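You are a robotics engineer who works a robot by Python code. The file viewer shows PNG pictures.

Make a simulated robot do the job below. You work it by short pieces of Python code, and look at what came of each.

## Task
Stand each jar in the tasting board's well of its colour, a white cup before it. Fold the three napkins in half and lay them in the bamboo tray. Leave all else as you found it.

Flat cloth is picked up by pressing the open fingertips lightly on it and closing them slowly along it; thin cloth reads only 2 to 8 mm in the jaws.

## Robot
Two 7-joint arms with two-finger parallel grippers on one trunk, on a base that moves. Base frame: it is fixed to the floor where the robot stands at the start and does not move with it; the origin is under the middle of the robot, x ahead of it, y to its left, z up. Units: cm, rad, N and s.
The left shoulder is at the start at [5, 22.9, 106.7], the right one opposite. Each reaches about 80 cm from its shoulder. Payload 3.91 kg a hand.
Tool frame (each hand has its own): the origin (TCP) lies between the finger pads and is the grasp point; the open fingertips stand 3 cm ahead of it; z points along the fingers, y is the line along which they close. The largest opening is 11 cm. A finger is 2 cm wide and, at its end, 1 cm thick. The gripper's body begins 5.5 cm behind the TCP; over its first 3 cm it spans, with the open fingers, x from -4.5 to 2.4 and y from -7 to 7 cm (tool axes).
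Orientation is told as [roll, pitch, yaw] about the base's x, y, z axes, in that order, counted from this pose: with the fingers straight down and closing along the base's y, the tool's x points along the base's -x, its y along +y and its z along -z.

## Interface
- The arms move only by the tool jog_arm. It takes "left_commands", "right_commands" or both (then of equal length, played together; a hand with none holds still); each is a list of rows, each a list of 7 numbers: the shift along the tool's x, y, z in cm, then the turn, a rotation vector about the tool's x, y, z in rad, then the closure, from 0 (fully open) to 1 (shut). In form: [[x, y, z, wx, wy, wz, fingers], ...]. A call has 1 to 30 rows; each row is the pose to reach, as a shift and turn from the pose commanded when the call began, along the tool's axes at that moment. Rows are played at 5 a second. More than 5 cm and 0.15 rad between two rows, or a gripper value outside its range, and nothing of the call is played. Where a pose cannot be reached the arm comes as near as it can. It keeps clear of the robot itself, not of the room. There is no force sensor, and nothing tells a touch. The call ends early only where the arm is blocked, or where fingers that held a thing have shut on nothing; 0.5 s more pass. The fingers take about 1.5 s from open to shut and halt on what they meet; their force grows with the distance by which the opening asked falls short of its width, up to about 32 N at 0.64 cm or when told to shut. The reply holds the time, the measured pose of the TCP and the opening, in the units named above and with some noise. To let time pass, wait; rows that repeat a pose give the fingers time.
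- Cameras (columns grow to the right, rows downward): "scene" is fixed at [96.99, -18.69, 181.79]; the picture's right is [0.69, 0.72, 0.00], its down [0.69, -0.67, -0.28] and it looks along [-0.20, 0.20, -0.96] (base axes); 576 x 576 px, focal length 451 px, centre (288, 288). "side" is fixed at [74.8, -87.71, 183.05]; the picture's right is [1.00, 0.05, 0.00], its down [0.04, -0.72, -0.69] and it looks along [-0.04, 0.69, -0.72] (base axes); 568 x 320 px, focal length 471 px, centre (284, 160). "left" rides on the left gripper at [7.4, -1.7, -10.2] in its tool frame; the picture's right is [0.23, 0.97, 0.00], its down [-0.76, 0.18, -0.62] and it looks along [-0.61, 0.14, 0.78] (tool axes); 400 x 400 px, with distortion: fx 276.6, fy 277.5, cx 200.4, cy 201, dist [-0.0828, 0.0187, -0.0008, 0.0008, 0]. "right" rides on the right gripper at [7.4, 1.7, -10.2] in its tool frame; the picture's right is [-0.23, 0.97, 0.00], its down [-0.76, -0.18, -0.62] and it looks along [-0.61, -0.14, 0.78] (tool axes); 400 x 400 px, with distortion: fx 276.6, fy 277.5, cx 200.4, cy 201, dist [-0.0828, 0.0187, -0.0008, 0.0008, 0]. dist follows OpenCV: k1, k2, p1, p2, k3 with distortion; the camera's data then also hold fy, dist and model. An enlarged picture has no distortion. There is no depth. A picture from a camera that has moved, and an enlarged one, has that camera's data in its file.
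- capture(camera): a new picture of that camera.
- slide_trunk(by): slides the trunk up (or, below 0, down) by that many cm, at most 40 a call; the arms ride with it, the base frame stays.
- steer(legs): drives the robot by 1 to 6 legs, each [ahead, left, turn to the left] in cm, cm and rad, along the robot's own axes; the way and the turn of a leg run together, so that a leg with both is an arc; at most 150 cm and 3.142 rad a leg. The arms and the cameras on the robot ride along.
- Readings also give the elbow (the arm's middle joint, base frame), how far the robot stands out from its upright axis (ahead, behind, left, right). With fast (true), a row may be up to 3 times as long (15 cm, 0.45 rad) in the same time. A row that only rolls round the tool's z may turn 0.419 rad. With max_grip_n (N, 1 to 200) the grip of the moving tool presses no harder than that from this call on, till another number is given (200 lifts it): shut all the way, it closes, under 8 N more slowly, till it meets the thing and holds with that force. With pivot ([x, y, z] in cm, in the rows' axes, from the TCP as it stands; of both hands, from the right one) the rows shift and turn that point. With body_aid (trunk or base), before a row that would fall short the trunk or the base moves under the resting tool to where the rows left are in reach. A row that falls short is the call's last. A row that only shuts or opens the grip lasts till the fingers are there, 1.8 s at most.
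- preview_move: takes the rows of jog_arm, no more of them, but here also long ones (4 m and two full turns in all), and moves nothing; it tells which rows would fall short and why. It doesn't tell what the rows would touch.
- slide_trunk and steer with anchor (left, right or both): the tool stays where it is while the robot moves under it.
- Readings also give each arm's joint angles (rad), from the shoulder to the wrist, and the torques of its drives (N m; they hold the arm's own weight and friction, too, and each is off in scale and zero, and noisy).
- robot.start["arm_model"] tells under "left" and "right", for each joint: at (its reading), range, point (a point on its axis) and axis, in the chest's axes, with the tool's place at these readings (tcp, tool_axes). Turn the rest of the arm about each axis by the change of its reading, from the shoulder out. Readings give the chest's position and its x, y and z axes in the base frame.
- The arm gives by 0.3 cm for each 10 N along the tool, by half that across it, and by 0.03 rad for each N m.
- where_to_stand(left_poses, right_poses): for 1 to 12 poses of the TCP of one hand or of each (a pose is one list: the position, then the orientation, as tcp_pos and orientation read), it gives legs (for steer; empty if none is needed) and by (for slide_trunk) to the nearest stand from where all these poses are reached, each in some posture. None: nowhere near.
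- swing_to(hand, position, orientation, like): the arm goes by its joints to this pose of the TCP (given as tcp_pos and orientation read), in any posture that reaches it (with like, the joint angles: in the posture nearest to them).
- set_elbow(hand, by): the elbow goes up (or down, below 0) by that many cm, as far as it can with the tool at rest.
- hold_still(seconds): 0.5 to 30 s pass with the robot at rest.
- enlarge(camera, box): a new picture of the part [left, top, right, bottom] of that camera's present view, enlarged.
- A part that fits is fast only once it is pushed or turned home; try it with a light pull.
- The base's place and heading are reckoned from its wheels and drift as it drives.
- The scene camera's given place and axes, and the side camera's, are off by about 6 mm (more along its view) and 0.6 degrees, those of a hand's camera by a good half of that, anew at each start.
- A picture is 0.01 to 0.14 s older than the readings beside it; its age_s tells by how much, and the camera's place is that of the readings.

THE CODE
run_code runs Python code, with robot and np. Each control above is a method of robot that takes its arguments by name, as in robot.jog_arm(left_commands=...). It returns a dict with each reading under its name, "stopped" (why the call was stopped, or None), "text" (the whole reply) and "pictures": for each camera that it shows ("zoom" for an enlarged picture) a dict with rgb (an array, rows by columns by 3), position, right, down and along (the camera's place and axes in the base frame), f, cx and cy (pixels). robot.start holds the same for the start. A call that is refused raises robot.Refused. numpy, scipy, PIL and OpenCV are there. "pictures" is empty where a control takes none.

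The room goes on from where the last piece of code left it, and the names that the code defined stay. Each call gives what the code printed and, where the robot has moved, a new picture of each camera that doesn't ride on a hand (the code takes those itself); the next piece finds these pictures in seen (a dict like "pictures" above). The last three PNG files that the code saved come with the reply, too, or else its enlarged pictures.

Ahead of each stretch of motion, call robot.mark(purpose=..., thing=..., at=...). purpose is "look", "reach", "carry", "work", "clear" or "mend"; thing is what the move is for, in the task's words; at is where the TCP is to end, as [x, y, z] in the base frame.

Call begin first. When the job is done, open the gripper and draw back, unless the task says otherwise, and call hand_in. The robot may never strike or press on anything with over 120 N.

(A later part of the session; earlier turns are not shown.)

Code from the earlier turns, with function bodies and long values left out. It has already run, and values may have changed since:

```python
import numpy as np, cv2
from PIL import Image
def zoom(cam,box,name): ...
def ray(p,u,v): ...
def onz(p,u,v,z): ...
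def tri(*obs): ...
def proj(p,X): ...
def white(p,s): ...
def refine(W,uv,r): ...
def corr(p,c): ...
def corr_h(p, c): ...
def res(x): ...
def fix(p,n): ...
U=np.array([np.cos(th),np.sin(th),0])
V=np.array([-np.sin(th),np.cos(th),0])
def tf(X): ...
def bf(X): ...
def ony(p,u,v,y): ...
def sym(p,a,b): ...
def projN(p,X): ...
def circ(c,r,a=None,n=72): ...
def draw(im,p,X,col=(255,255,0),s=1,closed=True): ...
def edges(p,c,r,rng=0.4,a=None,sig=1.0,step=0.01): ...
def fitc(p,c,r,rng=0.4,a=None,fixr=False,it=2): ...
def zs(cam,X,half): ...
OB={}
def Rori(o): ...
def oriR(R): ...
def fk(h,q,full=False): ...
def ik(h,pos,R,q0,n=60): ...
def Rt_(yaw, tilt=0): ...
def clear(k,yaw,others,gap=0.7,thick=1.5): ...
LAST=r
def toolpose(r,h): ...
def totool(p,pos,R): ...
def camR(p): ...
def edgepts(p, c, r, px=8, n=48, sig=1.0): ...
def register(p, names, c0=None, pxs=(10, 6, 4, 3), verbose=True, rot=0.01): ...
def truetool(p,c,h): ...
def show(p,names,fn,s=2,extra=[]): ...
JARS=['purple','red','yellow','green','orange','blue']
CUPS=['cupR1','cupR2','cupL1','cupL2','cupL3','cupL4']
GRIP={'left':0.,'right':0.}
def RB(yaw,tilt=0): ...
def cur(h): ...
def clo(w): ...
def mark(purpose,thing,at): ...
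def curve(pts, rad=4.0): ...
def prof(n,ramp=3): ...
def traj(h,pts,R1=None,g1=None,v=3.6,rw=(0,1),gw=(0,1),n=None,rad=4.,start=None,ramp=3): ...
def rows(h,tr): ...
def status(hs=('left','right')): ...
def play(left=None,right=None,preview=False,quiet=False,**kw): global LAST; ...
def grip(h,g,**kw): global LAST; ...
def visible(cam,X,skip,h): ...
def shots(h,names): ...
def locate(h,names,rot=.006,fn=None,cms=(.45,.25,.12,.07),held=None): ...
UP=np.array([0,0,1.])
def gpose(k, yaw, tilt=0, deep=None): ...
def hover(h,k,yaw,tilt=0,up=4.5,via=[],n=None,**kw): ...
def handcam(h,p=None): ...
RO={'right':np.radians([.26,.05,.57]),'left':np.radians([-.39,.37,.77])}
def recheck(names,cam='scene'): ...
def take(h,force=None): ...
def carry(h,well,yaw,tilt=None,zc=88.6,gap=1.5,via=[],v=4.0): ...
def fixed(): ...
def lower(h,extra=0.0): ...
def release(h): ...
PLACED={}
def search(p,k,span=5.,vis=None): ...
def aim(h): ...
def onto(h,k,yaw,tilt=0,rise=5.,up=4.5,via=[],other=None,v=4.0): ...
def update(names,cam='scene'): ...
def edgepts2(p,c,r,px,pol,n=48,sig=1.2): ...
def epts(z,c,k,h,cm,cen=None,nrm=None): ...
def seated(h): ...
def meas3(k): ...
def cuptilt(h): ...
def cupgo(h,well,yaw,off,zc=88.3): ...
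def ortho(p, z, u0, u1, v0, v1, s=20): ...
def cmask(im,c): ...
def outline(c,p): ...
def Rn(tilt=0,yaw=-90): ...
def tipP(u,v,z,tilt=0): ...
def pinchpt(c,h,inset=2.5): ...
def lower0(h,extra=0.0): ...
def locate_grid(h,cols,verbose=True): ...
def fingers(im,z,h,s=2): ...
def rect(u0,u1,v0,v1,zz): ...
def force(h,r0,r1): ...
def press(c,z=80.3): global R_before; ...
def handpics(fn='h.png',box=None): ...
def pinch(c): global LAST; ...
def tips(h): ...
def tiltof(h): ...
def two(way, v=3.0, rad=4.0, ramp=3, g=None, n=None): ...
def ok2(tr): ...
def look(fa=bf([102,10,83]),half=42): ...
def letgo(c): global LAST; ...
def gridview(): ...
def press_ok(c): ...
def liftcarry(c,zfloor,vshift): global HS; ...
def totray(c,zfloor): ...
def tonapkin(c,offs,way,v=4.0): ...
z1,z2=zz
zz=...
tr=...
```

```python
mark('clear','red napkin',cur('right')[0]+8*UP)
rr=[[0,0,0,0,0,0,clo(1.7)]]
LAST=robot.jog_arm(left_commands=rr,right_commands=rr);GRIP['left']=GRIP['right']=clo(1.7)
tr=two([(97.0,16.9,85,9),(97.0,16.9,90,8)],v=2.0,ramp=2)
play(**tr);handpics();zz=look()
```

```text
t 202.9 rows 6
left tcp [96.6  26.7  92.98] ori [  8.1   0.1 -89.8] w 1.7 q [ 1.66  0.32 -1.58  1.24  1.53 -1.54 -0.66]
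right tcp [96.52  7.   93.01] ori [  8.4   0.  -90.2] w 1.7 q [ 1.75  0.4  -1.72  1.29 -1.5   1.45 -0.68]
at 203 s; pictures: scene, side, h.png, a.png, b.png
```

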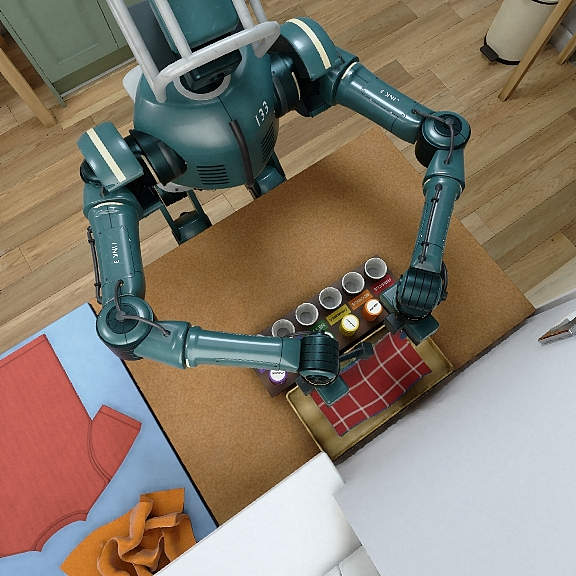

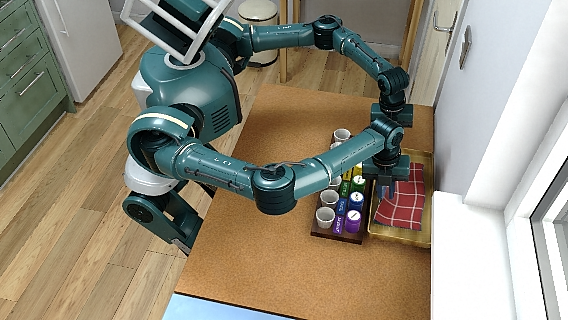

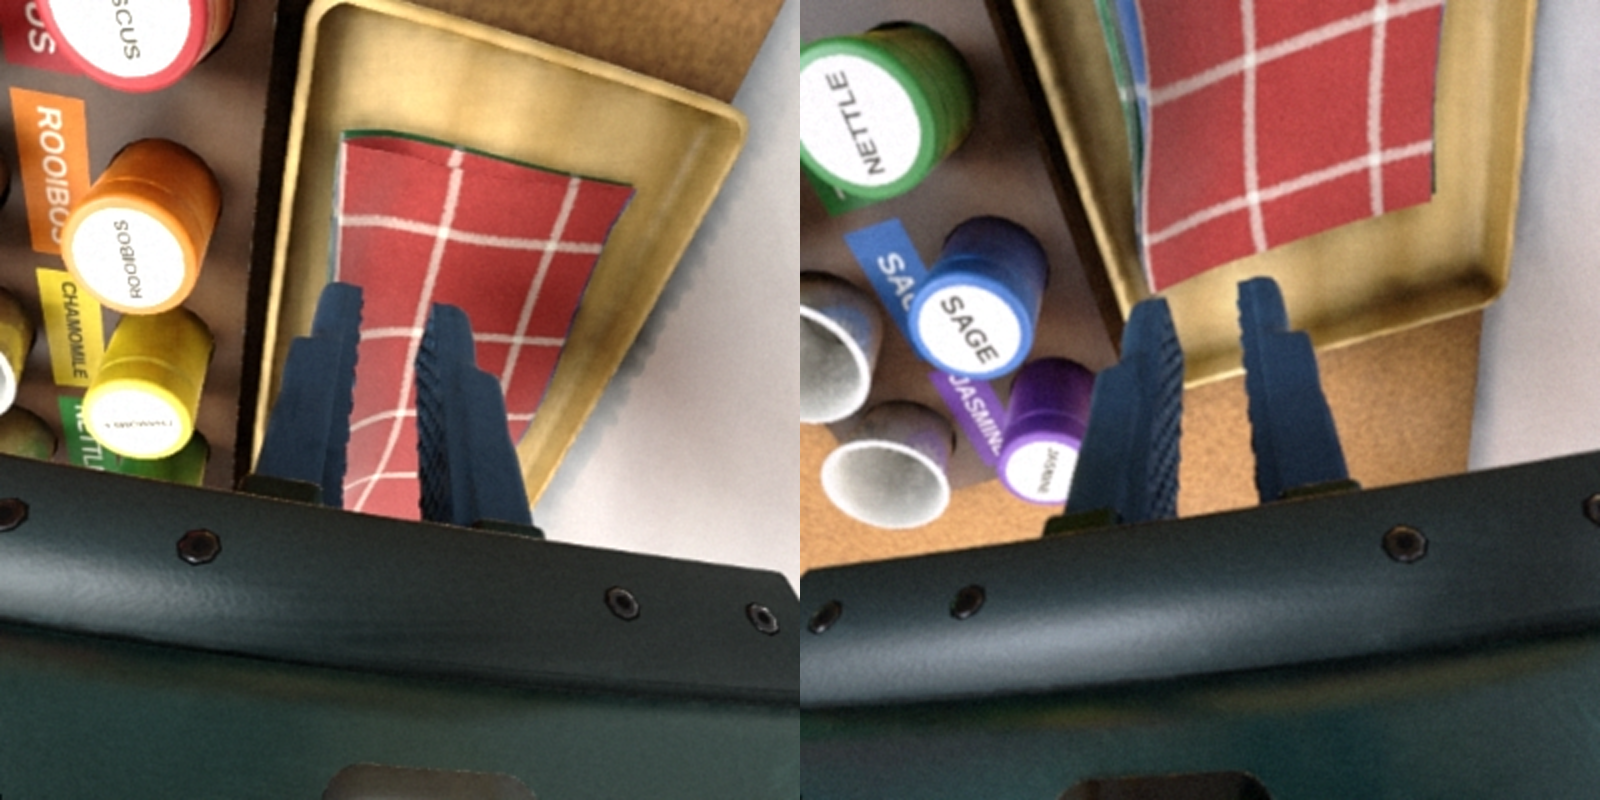

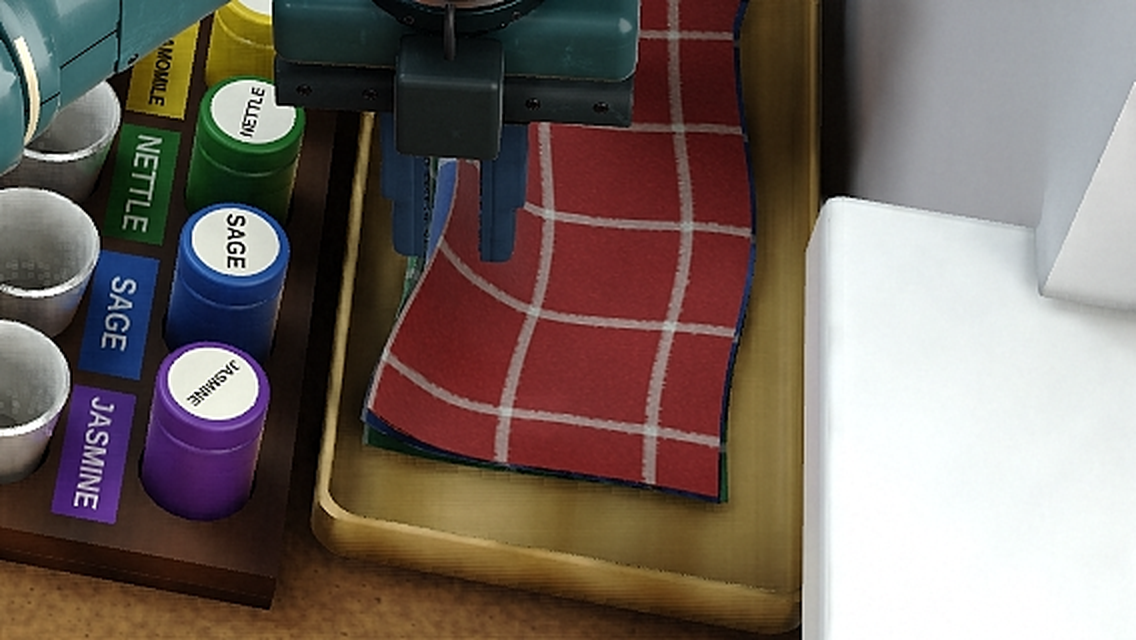

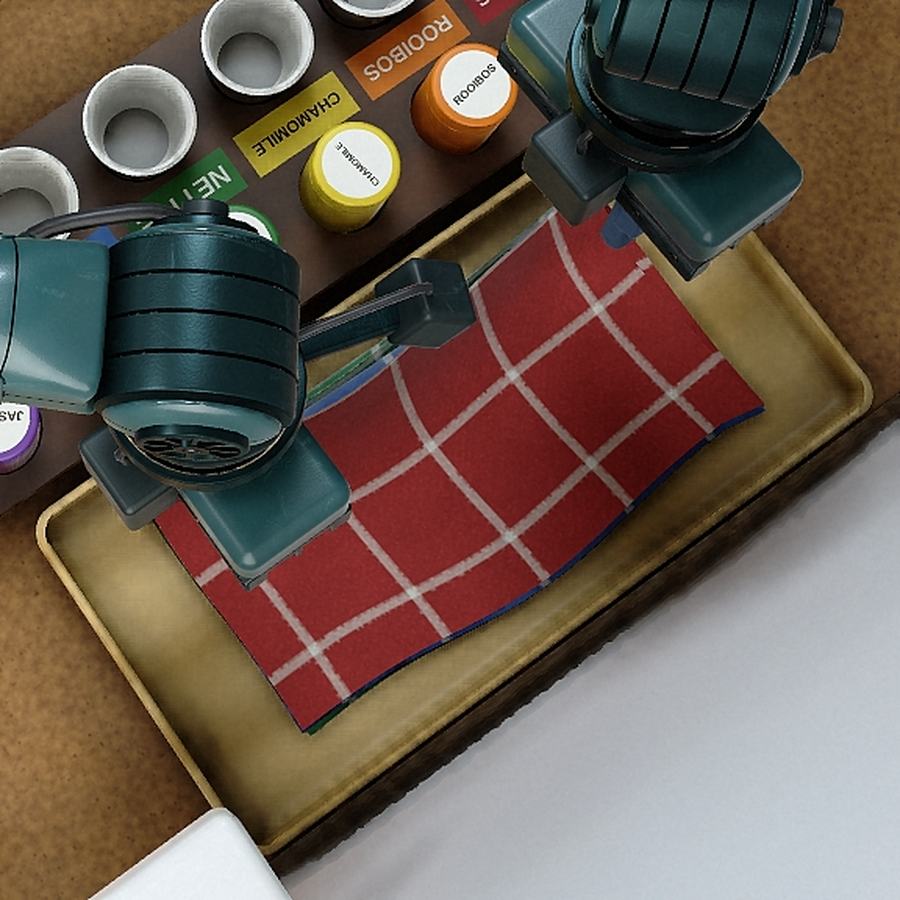

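```python
z1,z2=zz
for n,a,b in(('red fold 0',(387,354),None),('cross2',(547,215),(430,447)),('cross',(686,227),(510,537)),('cross1',(534,312),None)):
    if b: X,e=tri((z1,a[0]/2,a[1]/2),(z2,b[0]*.64,b[1]*.64));print(n,tf(X),np.array(e))
RO['right']=np.radians([.2,.1,.5]);g=handcam('right')
for n,a,b in(('fold R',(366,407),(352,294)),('fold 0',(387,354),(346,244)),('fold 1',(442,244),(349,99))):
    X,e=tri((z1,a[0]/2,a[1]/2),(g,b[0]/2,b[1]/2));print(n,tf(X),np.array(e))
o,d=ray(z2,393*.64,363*.64);print('mid apex if v=16.6', tf(o+d*((16.6-o@V)/(d@V))))
z=robot.enlarge(camera='right',box=[110,0,260,150])['pictures']['zoom'];Image.fromarray(z['rgb']).resize((800,800),Image.LANCZOS).save('a.png')
z=zs('scene',bf([97,17,83]),48);Image.fromarray(z['rgb']).resize((900,900),Image.LANCZOS).save('b.png')
```

```text
cross2 [101.16  16.51  81.2 ] [0.02 0.02]
cross [106.19  17.06  81.21] [0.01 0.01]
fold R [95.3   4.83 82.91] [0.01 0.01]
fold 0 [95.72  6.99 83.32] [0.06 0.06]
fold 1 [97.12 11.7  84.16] [0.07 0.07]
mid apex if v=16.6 [97.4 16.6 85.1]
at 203 s; pictures: a.png, b.png
```

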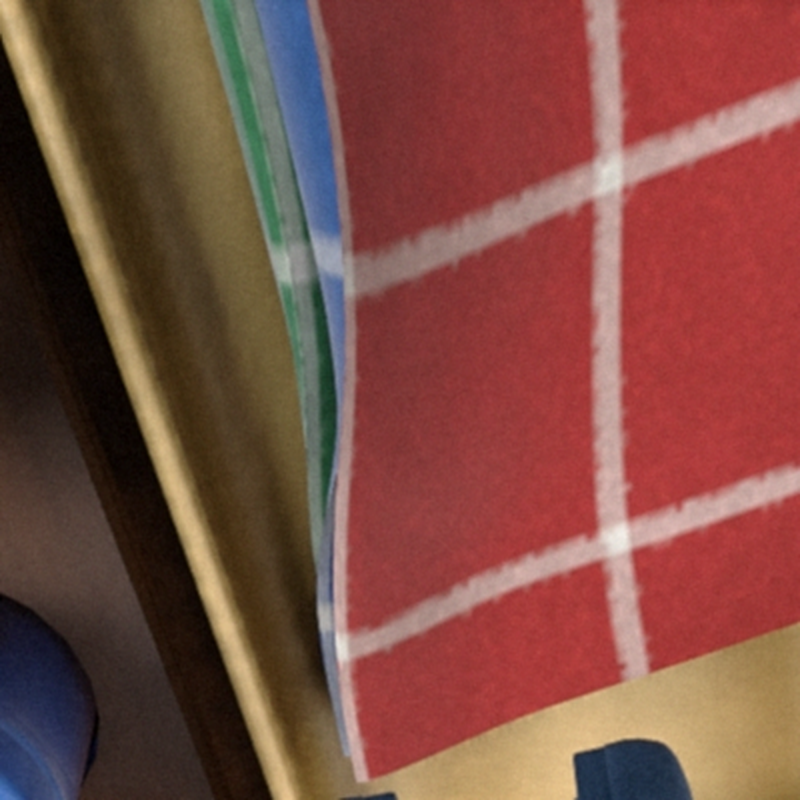

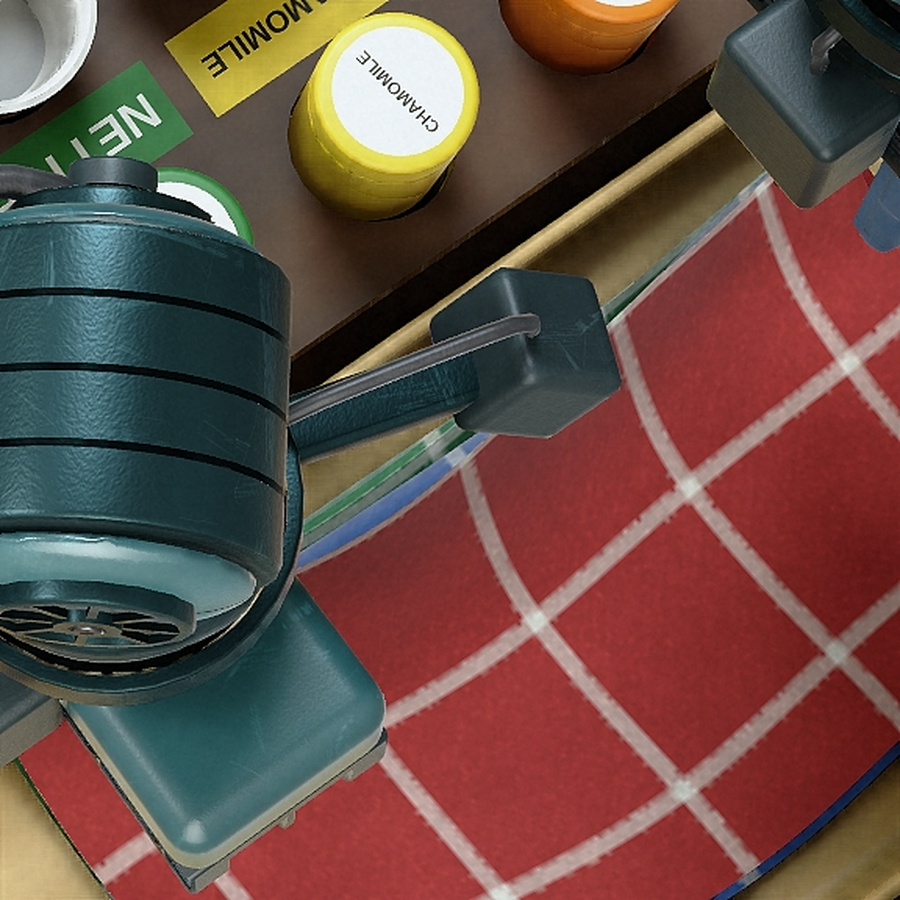

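```python
pA,RA=tipP(100.3,16.2,86.3,8);pB,_=tipP(99.3,16.2,84.5,8);pC,RC=tipP(97.1,16.2,81.9,8);pD,_=tipP(96.95,16.2,81.55,8)
p0=cur('left')[0]
t1=traj('left',[pA+1.5*UP+.8*U+1.5*V,pB],RA,1.0,n=9,gw=(0,.7),rad=4)
t2=[(pB+(pC-pB)*f,RC,1.0) for f in(.2,.42,.64,.84,1.)]+[(pD,RC,1.0)]
pr,Rr=tipP(74,-8,98,0)
tr=traj('right',[cur('right')[0]+3.5*UP-4*U-5*V,pr],Rr,0.0,n=14,gw=(.2,1),rad=4,ramp=2)
T2={'left':t1+t2,'right':tr+[tr[-1]]}
if ok2(T2):
    mark('work','red napkin',pD);R_before=LAST;play(**T2);print(tips('left'),force('left',R_before,LAST)[0])
    handpics();zz=look()
```

```text
t 206.3 rows 15
left tcp [96.49 16.15 84.5 ] ori [  7.9   0.  -89.9] w 0.0 q [ 1.53  0.01 -1.64  0.97  1.46 -1.41 -0.59]
right tcp [ 74.12  -8.04 101.14] ori [ -0.3  -0.1 -89.7] w 10.95 q [ 2.    1.15 -1.6   2.14 -1.22  1.78 -0.55]
[96.9  16.15 81.53] [ 1.8  -1.73 -0.56]
at 206 s; pictures: scene, side, h.png, a.png, b.png
```

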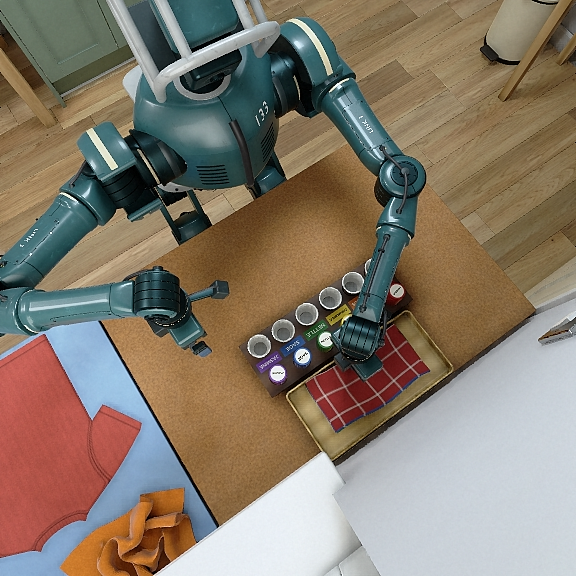

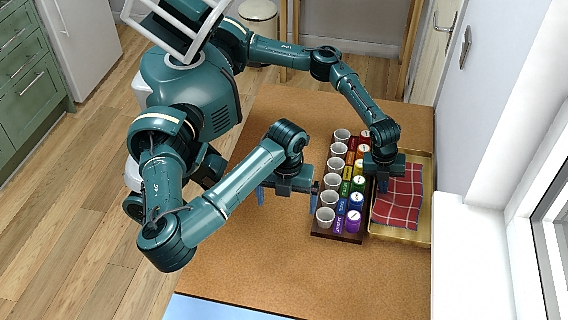

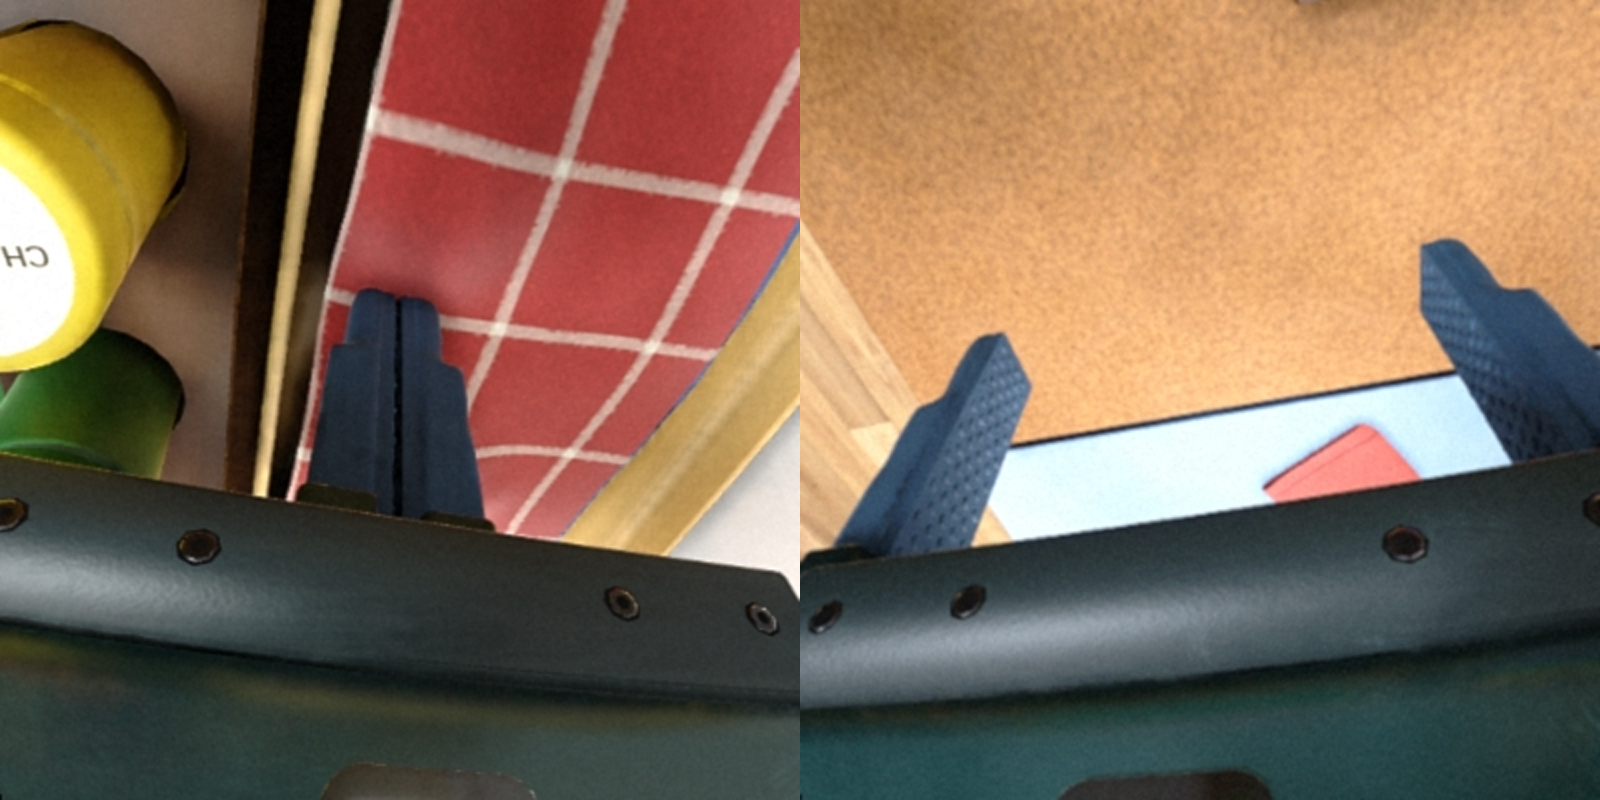

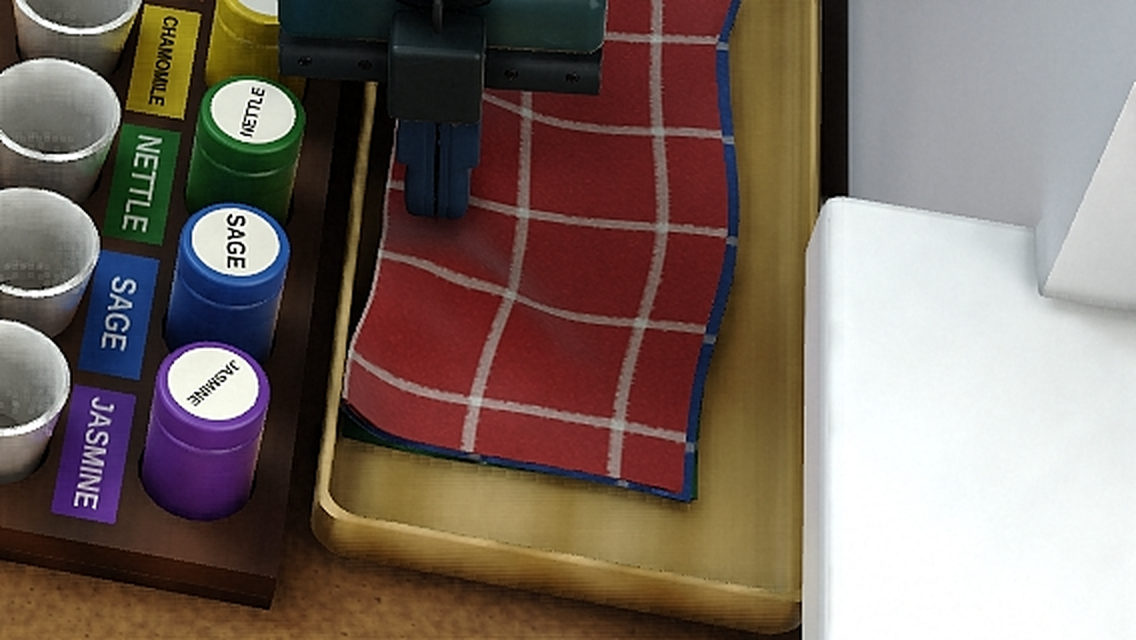

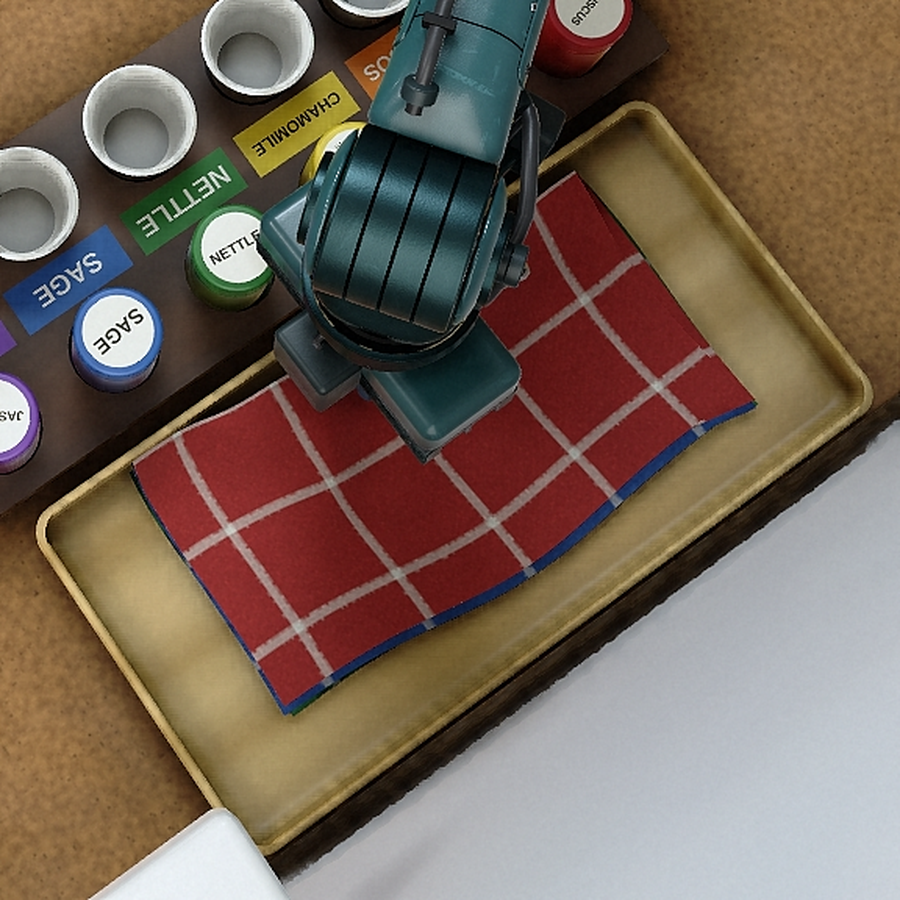

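```python
p0,Ra=cur('left');tr=[(p0+1.2*f*U-.1*min(1,3*f)*UP,Ra,1.0) for f in(.12,.35,.6,.82,1.)]
mark('mend','red napkin',tr[-1][0]);R_before=LAST;play(left=tr);print(tips('left'))
zz=look()
```

```text
t 207.5 rows 5
left tcp [97.67 16.14 84.39] ori [  7.8   0.  -89.8] w 0.0 q [ 1.52 -0.02 -1.63  0.89  1.46 -1.41 -0.65]
[98.07 16.14 81.42]
at 208 s; pictures: scene, side, a.png, b.png
```

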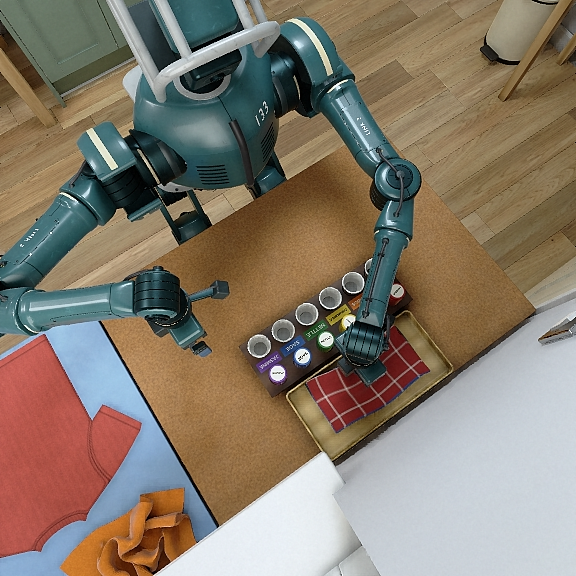

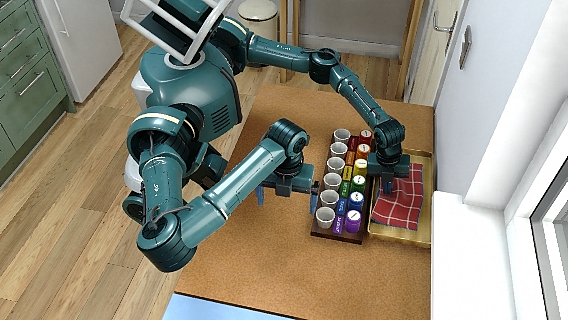

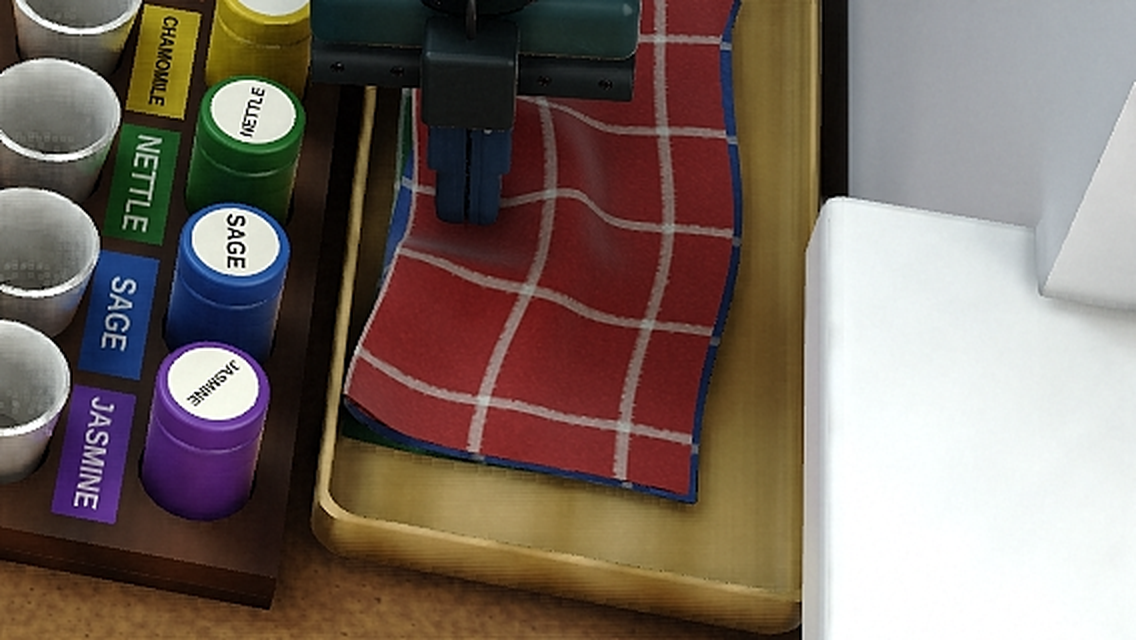

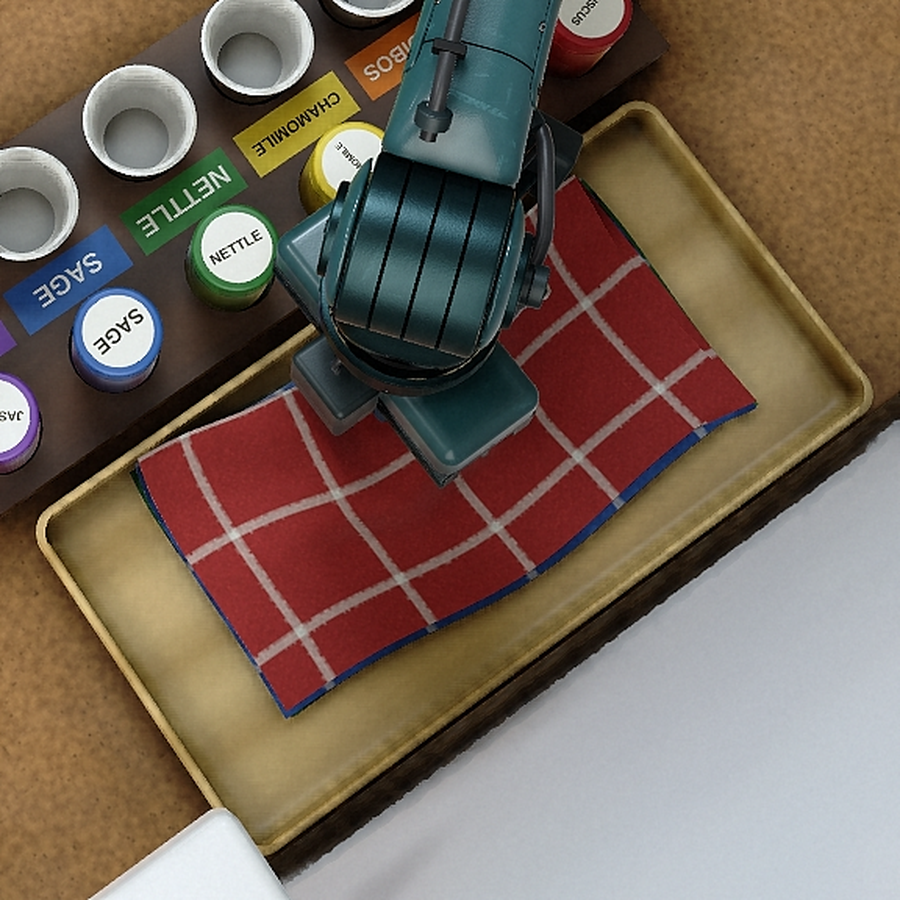

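```python
p0,Ra=cur('left')
tr=[(p0+a*U+b*UP,Ra,1.0) for a,b in((-.2,0),(-.55,0.03),(-.85,.1),(-.95,.6),(-.95,1.8),(-.95,3.8),(-.95,6),(-.95,8),(-.95,9))]
mark('clear','red napkin',tr[-1][0]);play(left=tr);print(tips('left'))
zz=look();handpics()
```

```text
t 209.9 rows 9
left tcp [96.69 16.14 93.43] ori [  8.    0.  -90.3] w 0.0 q [ 1.67  0.01 -1.57  0.95  1.54 -1.55 -0.63]
[97.11 16.14 90.46]
at 210 s; pictures: scene, side, a.png, b.png, h.png
```

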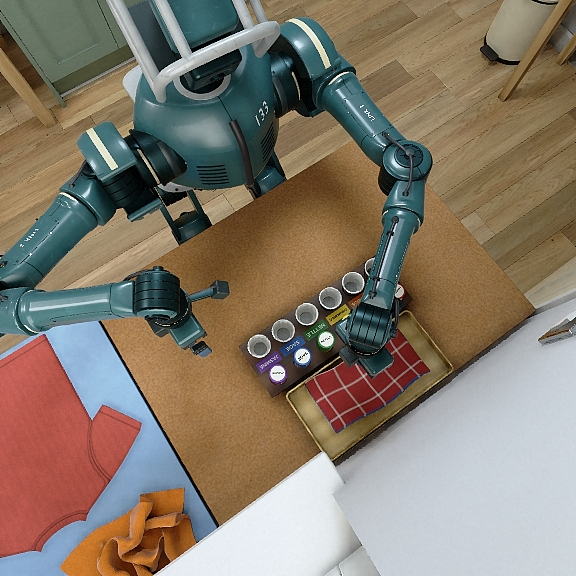

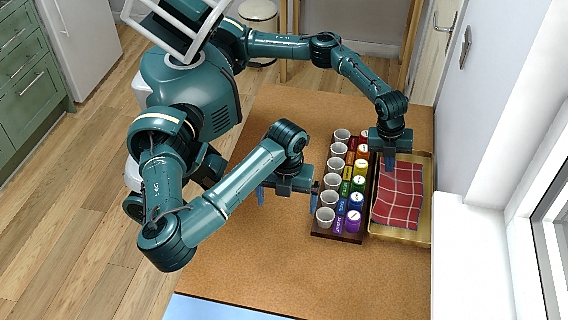

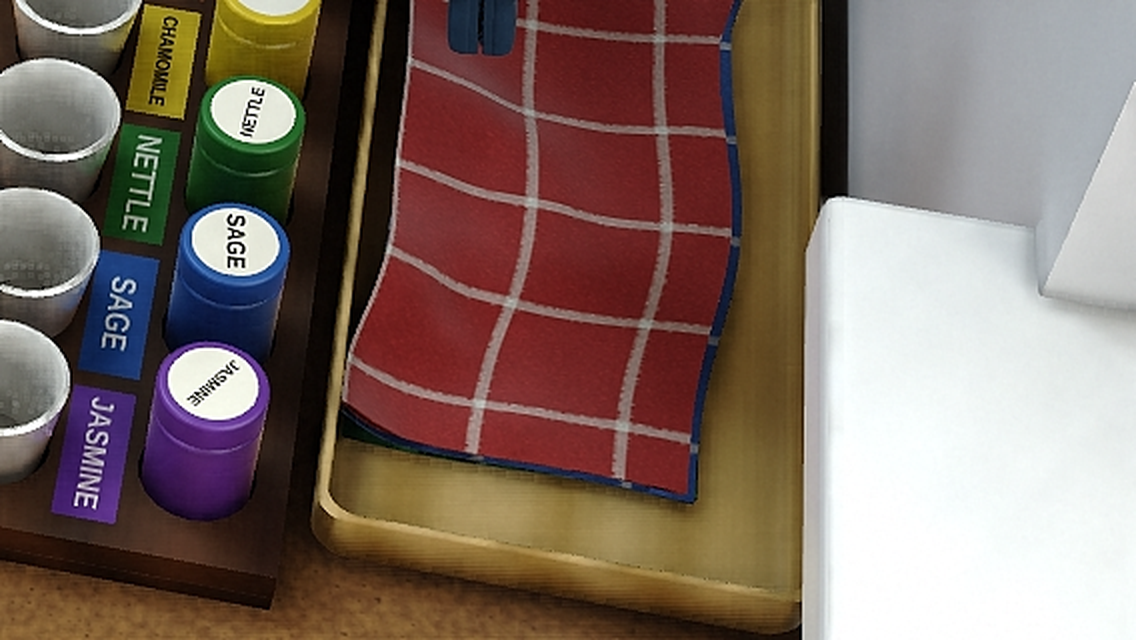

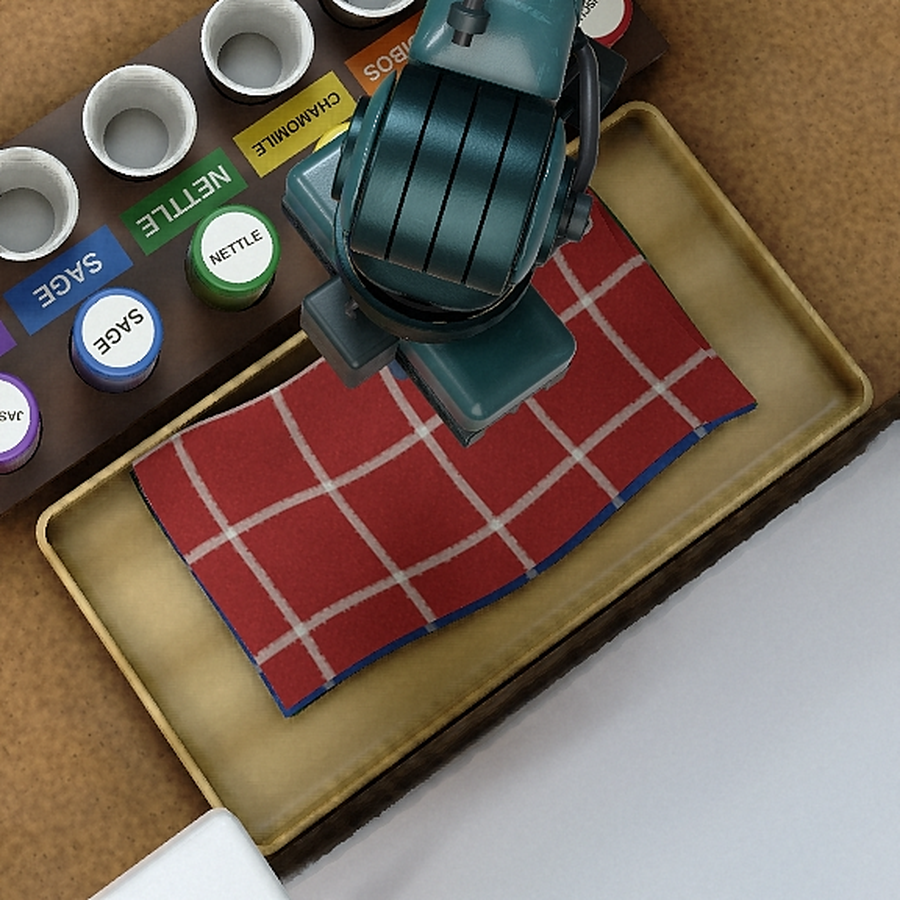

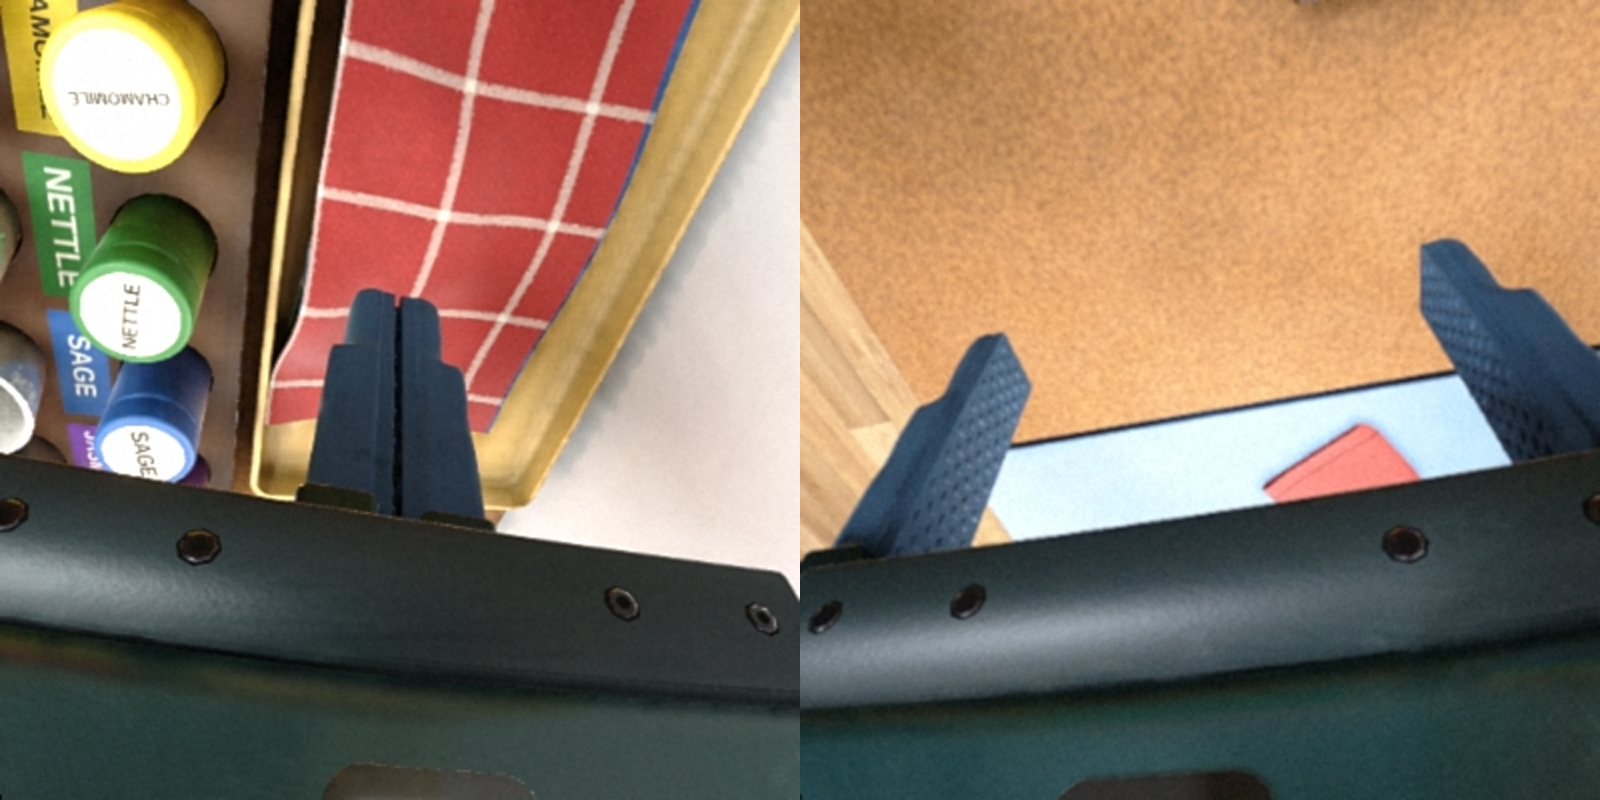

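```python
z1,z2=zz
for n,a,b in(('corner',(342,400),(133,466)),('fold 0',(351,359),(178,436)),('fold 1',(393,252),(277,391)),('free corner',(688,494),(285,707)),('cross',(513,303),(328,487))):
    X,e=tri((z1,a[0]/2,a[1]/2),(z2,b[0]*.64,b[1]*.64));print(n,tf(X),np.array(e))
RO['left']=np.radians([0,.05,.5]);g=handcam('left')
for n,a,b in(('fold 2',(399,163),(322,192)),('fold 3',(410,63),(344,46))):
    X,e=tri((z1,a[0]/2,a[1]/2),(g,b[0]/2,b[1]/2));print(n,tf(X),np.array(e))
z=zs('scene',bf([97,6,82.6]),48);im,uu,vv=ortho(z,82.6,91,103,-2,14,60)
for u in(94,95,96): cv2.line(im,(0,int((103-u)*60)),(40,int((103-u)*60)),(0,255,255),1);cv2.putText(im,str(u),(44,int((103-u)*60)+4),0,.5,(0,255,255))
Image.fromarray(im).save('b.png')
z=zs('side',bf([96,5,82]),20);Image.fromarray(z['rgb']).resize((1136,640),Image.LANCZOS).save('a.png')
```

```text
corner [94.53  5.2  82.58] [0.06 0.06]
fold 0 [94.63  7.58 81.96] [0.02 0.02]
fold 1 [95.56 12.16 82.74] [0.07 0.07]
free corner [106.49   4.86  81.26] [0.1 0.1]
cross [100.09  11.74  81.57] [0.04 0.04]
fold 2 [95.45 16.65 82.52] [0.04 0.04]
fold 3 [95.4  21.5  82.81] [0.06 0.06]
at 210 s; pictures: b.png, a.png
```

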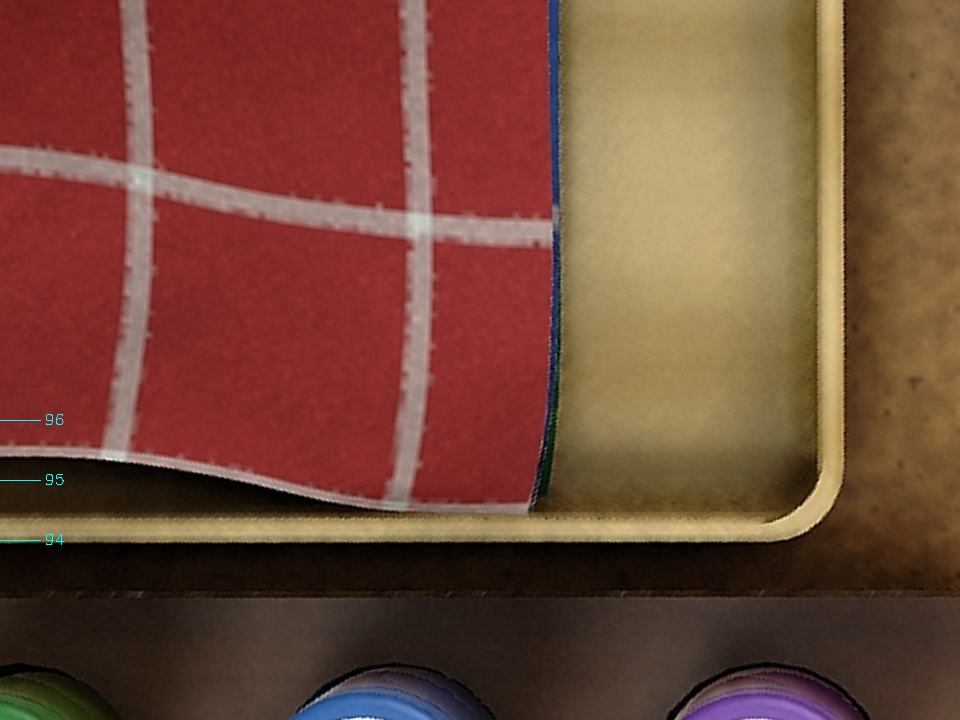

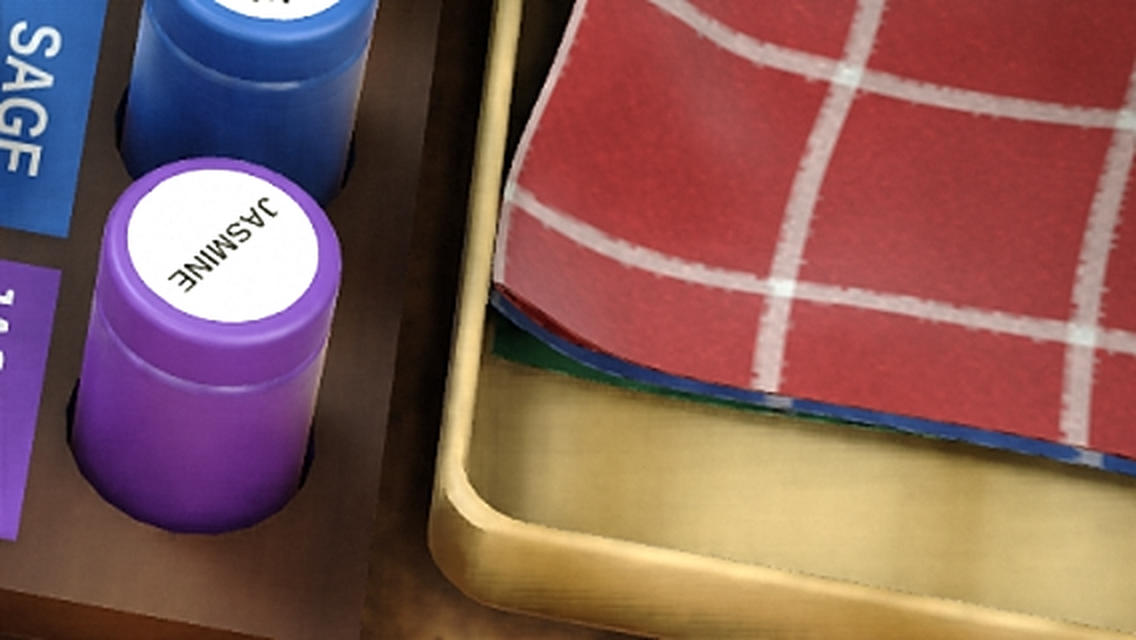

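```python
pl,Rl=tipP(72,42,98,0)
tr=traj('left',[cur('left')[0]+4*UP-4*U+3*V,pl],Rl,0.0,gw=(.25,1),rad=4,v=3.8)
mark('clear','red napkin',pl);play(left=tr)
for k in JARS+CUPS:
    X=meas3(k);print('      ->',PLACED[k],tf(X-OB[PLACED[k]]))
z=zs('scene',bf([94,17,83]),115);Image.fromarray(z['rgb']).resize((1000,1000),Image.LANCZOS).save('b.png')
z=zs('side',bf([94,17,83]),65);Image.fromarray(z['rgb']).resize((1136,640),Image.LANCZOS).save('a.png')
a=robot.start['pictures']['scene']['rgb'];b=robot.capture(camera='scene')['pictures']['scene']['rgb'];Image.fromarray(np.hstack([a,b])).save('c.png')
```

```text
t 212.8 rows 13
left tcp [ 71.98  41.99 101.06] ori [ -0.1  -0.2 -89.8] w 10.95 q [ 1.8   1.1  -1.34  2.22  1.93 -1.84 -0.39]
   scene 1.501 1.0   side 1.503 1.0   purple [89.92  1.23 87.32] [0.01 0.01]
      -> wpurple [0.   0.02 5.01]
   scene 1.5 1.0   side 1.502 1.0   red [89.85 32.5  87.32] [0.02 0.02]
      -> wred [-0.02  0.04  5.01]
   scene 1.499 1.0   side 1.608 0.63   yellow [89.82 19.93 87.47] [0.01 0.01]
      -> wyellow [-0.06 -0.05  5.16]
   scene 1.499 1.0   side 1.503 1.0   green [89.86 13.63 87.32] [0.02 0.02]
      -> wgreen [-0.04 -0.09  5.01]
   scene 1.5 1.0   side 1.604 0.66   orange [89.89 26.19 87.48] [0.01 0.01]
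      -> worange [ 0.02 -0.03  5.17]
   scene 1.5 1.0   side 1.502 1.0   blue [89.93  7.48 87.31] [0.02 0.02]
      -> wblue [0.03 0.02 5.  ]
   scene 2.483 1.0   side 2.482 0.99   cupR1 [82.88  7.34 85.59] [0.01 0.01]
      -> cblue [ 0.12 -0.11  3.28]
   scene 2.484 1.0   side 2.484 1.0   cupR2 [82.74  1.24 85.59] [0.01 0.01]
      -> cpurple [-0.03  0.04  3.28]
   scene 2.484 1.0   side 2.482 0.94   cupL1 [82.7  26.31 85.59] [0.02 0.02]
      -> corange [-0.04  0.1   3.28]
   scene 2.483 1.0   side 2.477 0.99   cupL2 [82.81 32.53 85.58] [0.02 0.02]
      -> cred [0.08 0.08 3.27]
   scene 2.483 1.0   side 2.483 0.96   cupL3 [82.74 20.02 85.59] [0.02 0.02]
      -> cyellow [-0.01  0.06  3.28]
   scene 2.484 1.0   side 2.482 0.97   cupL4 [82.75 13.68 85.59] [0.01 0.01]
      -> cgreen [ 0.   -0.03  3.28]
at 213 s; pictures: scene, side, b.png, a.png, c.png
```

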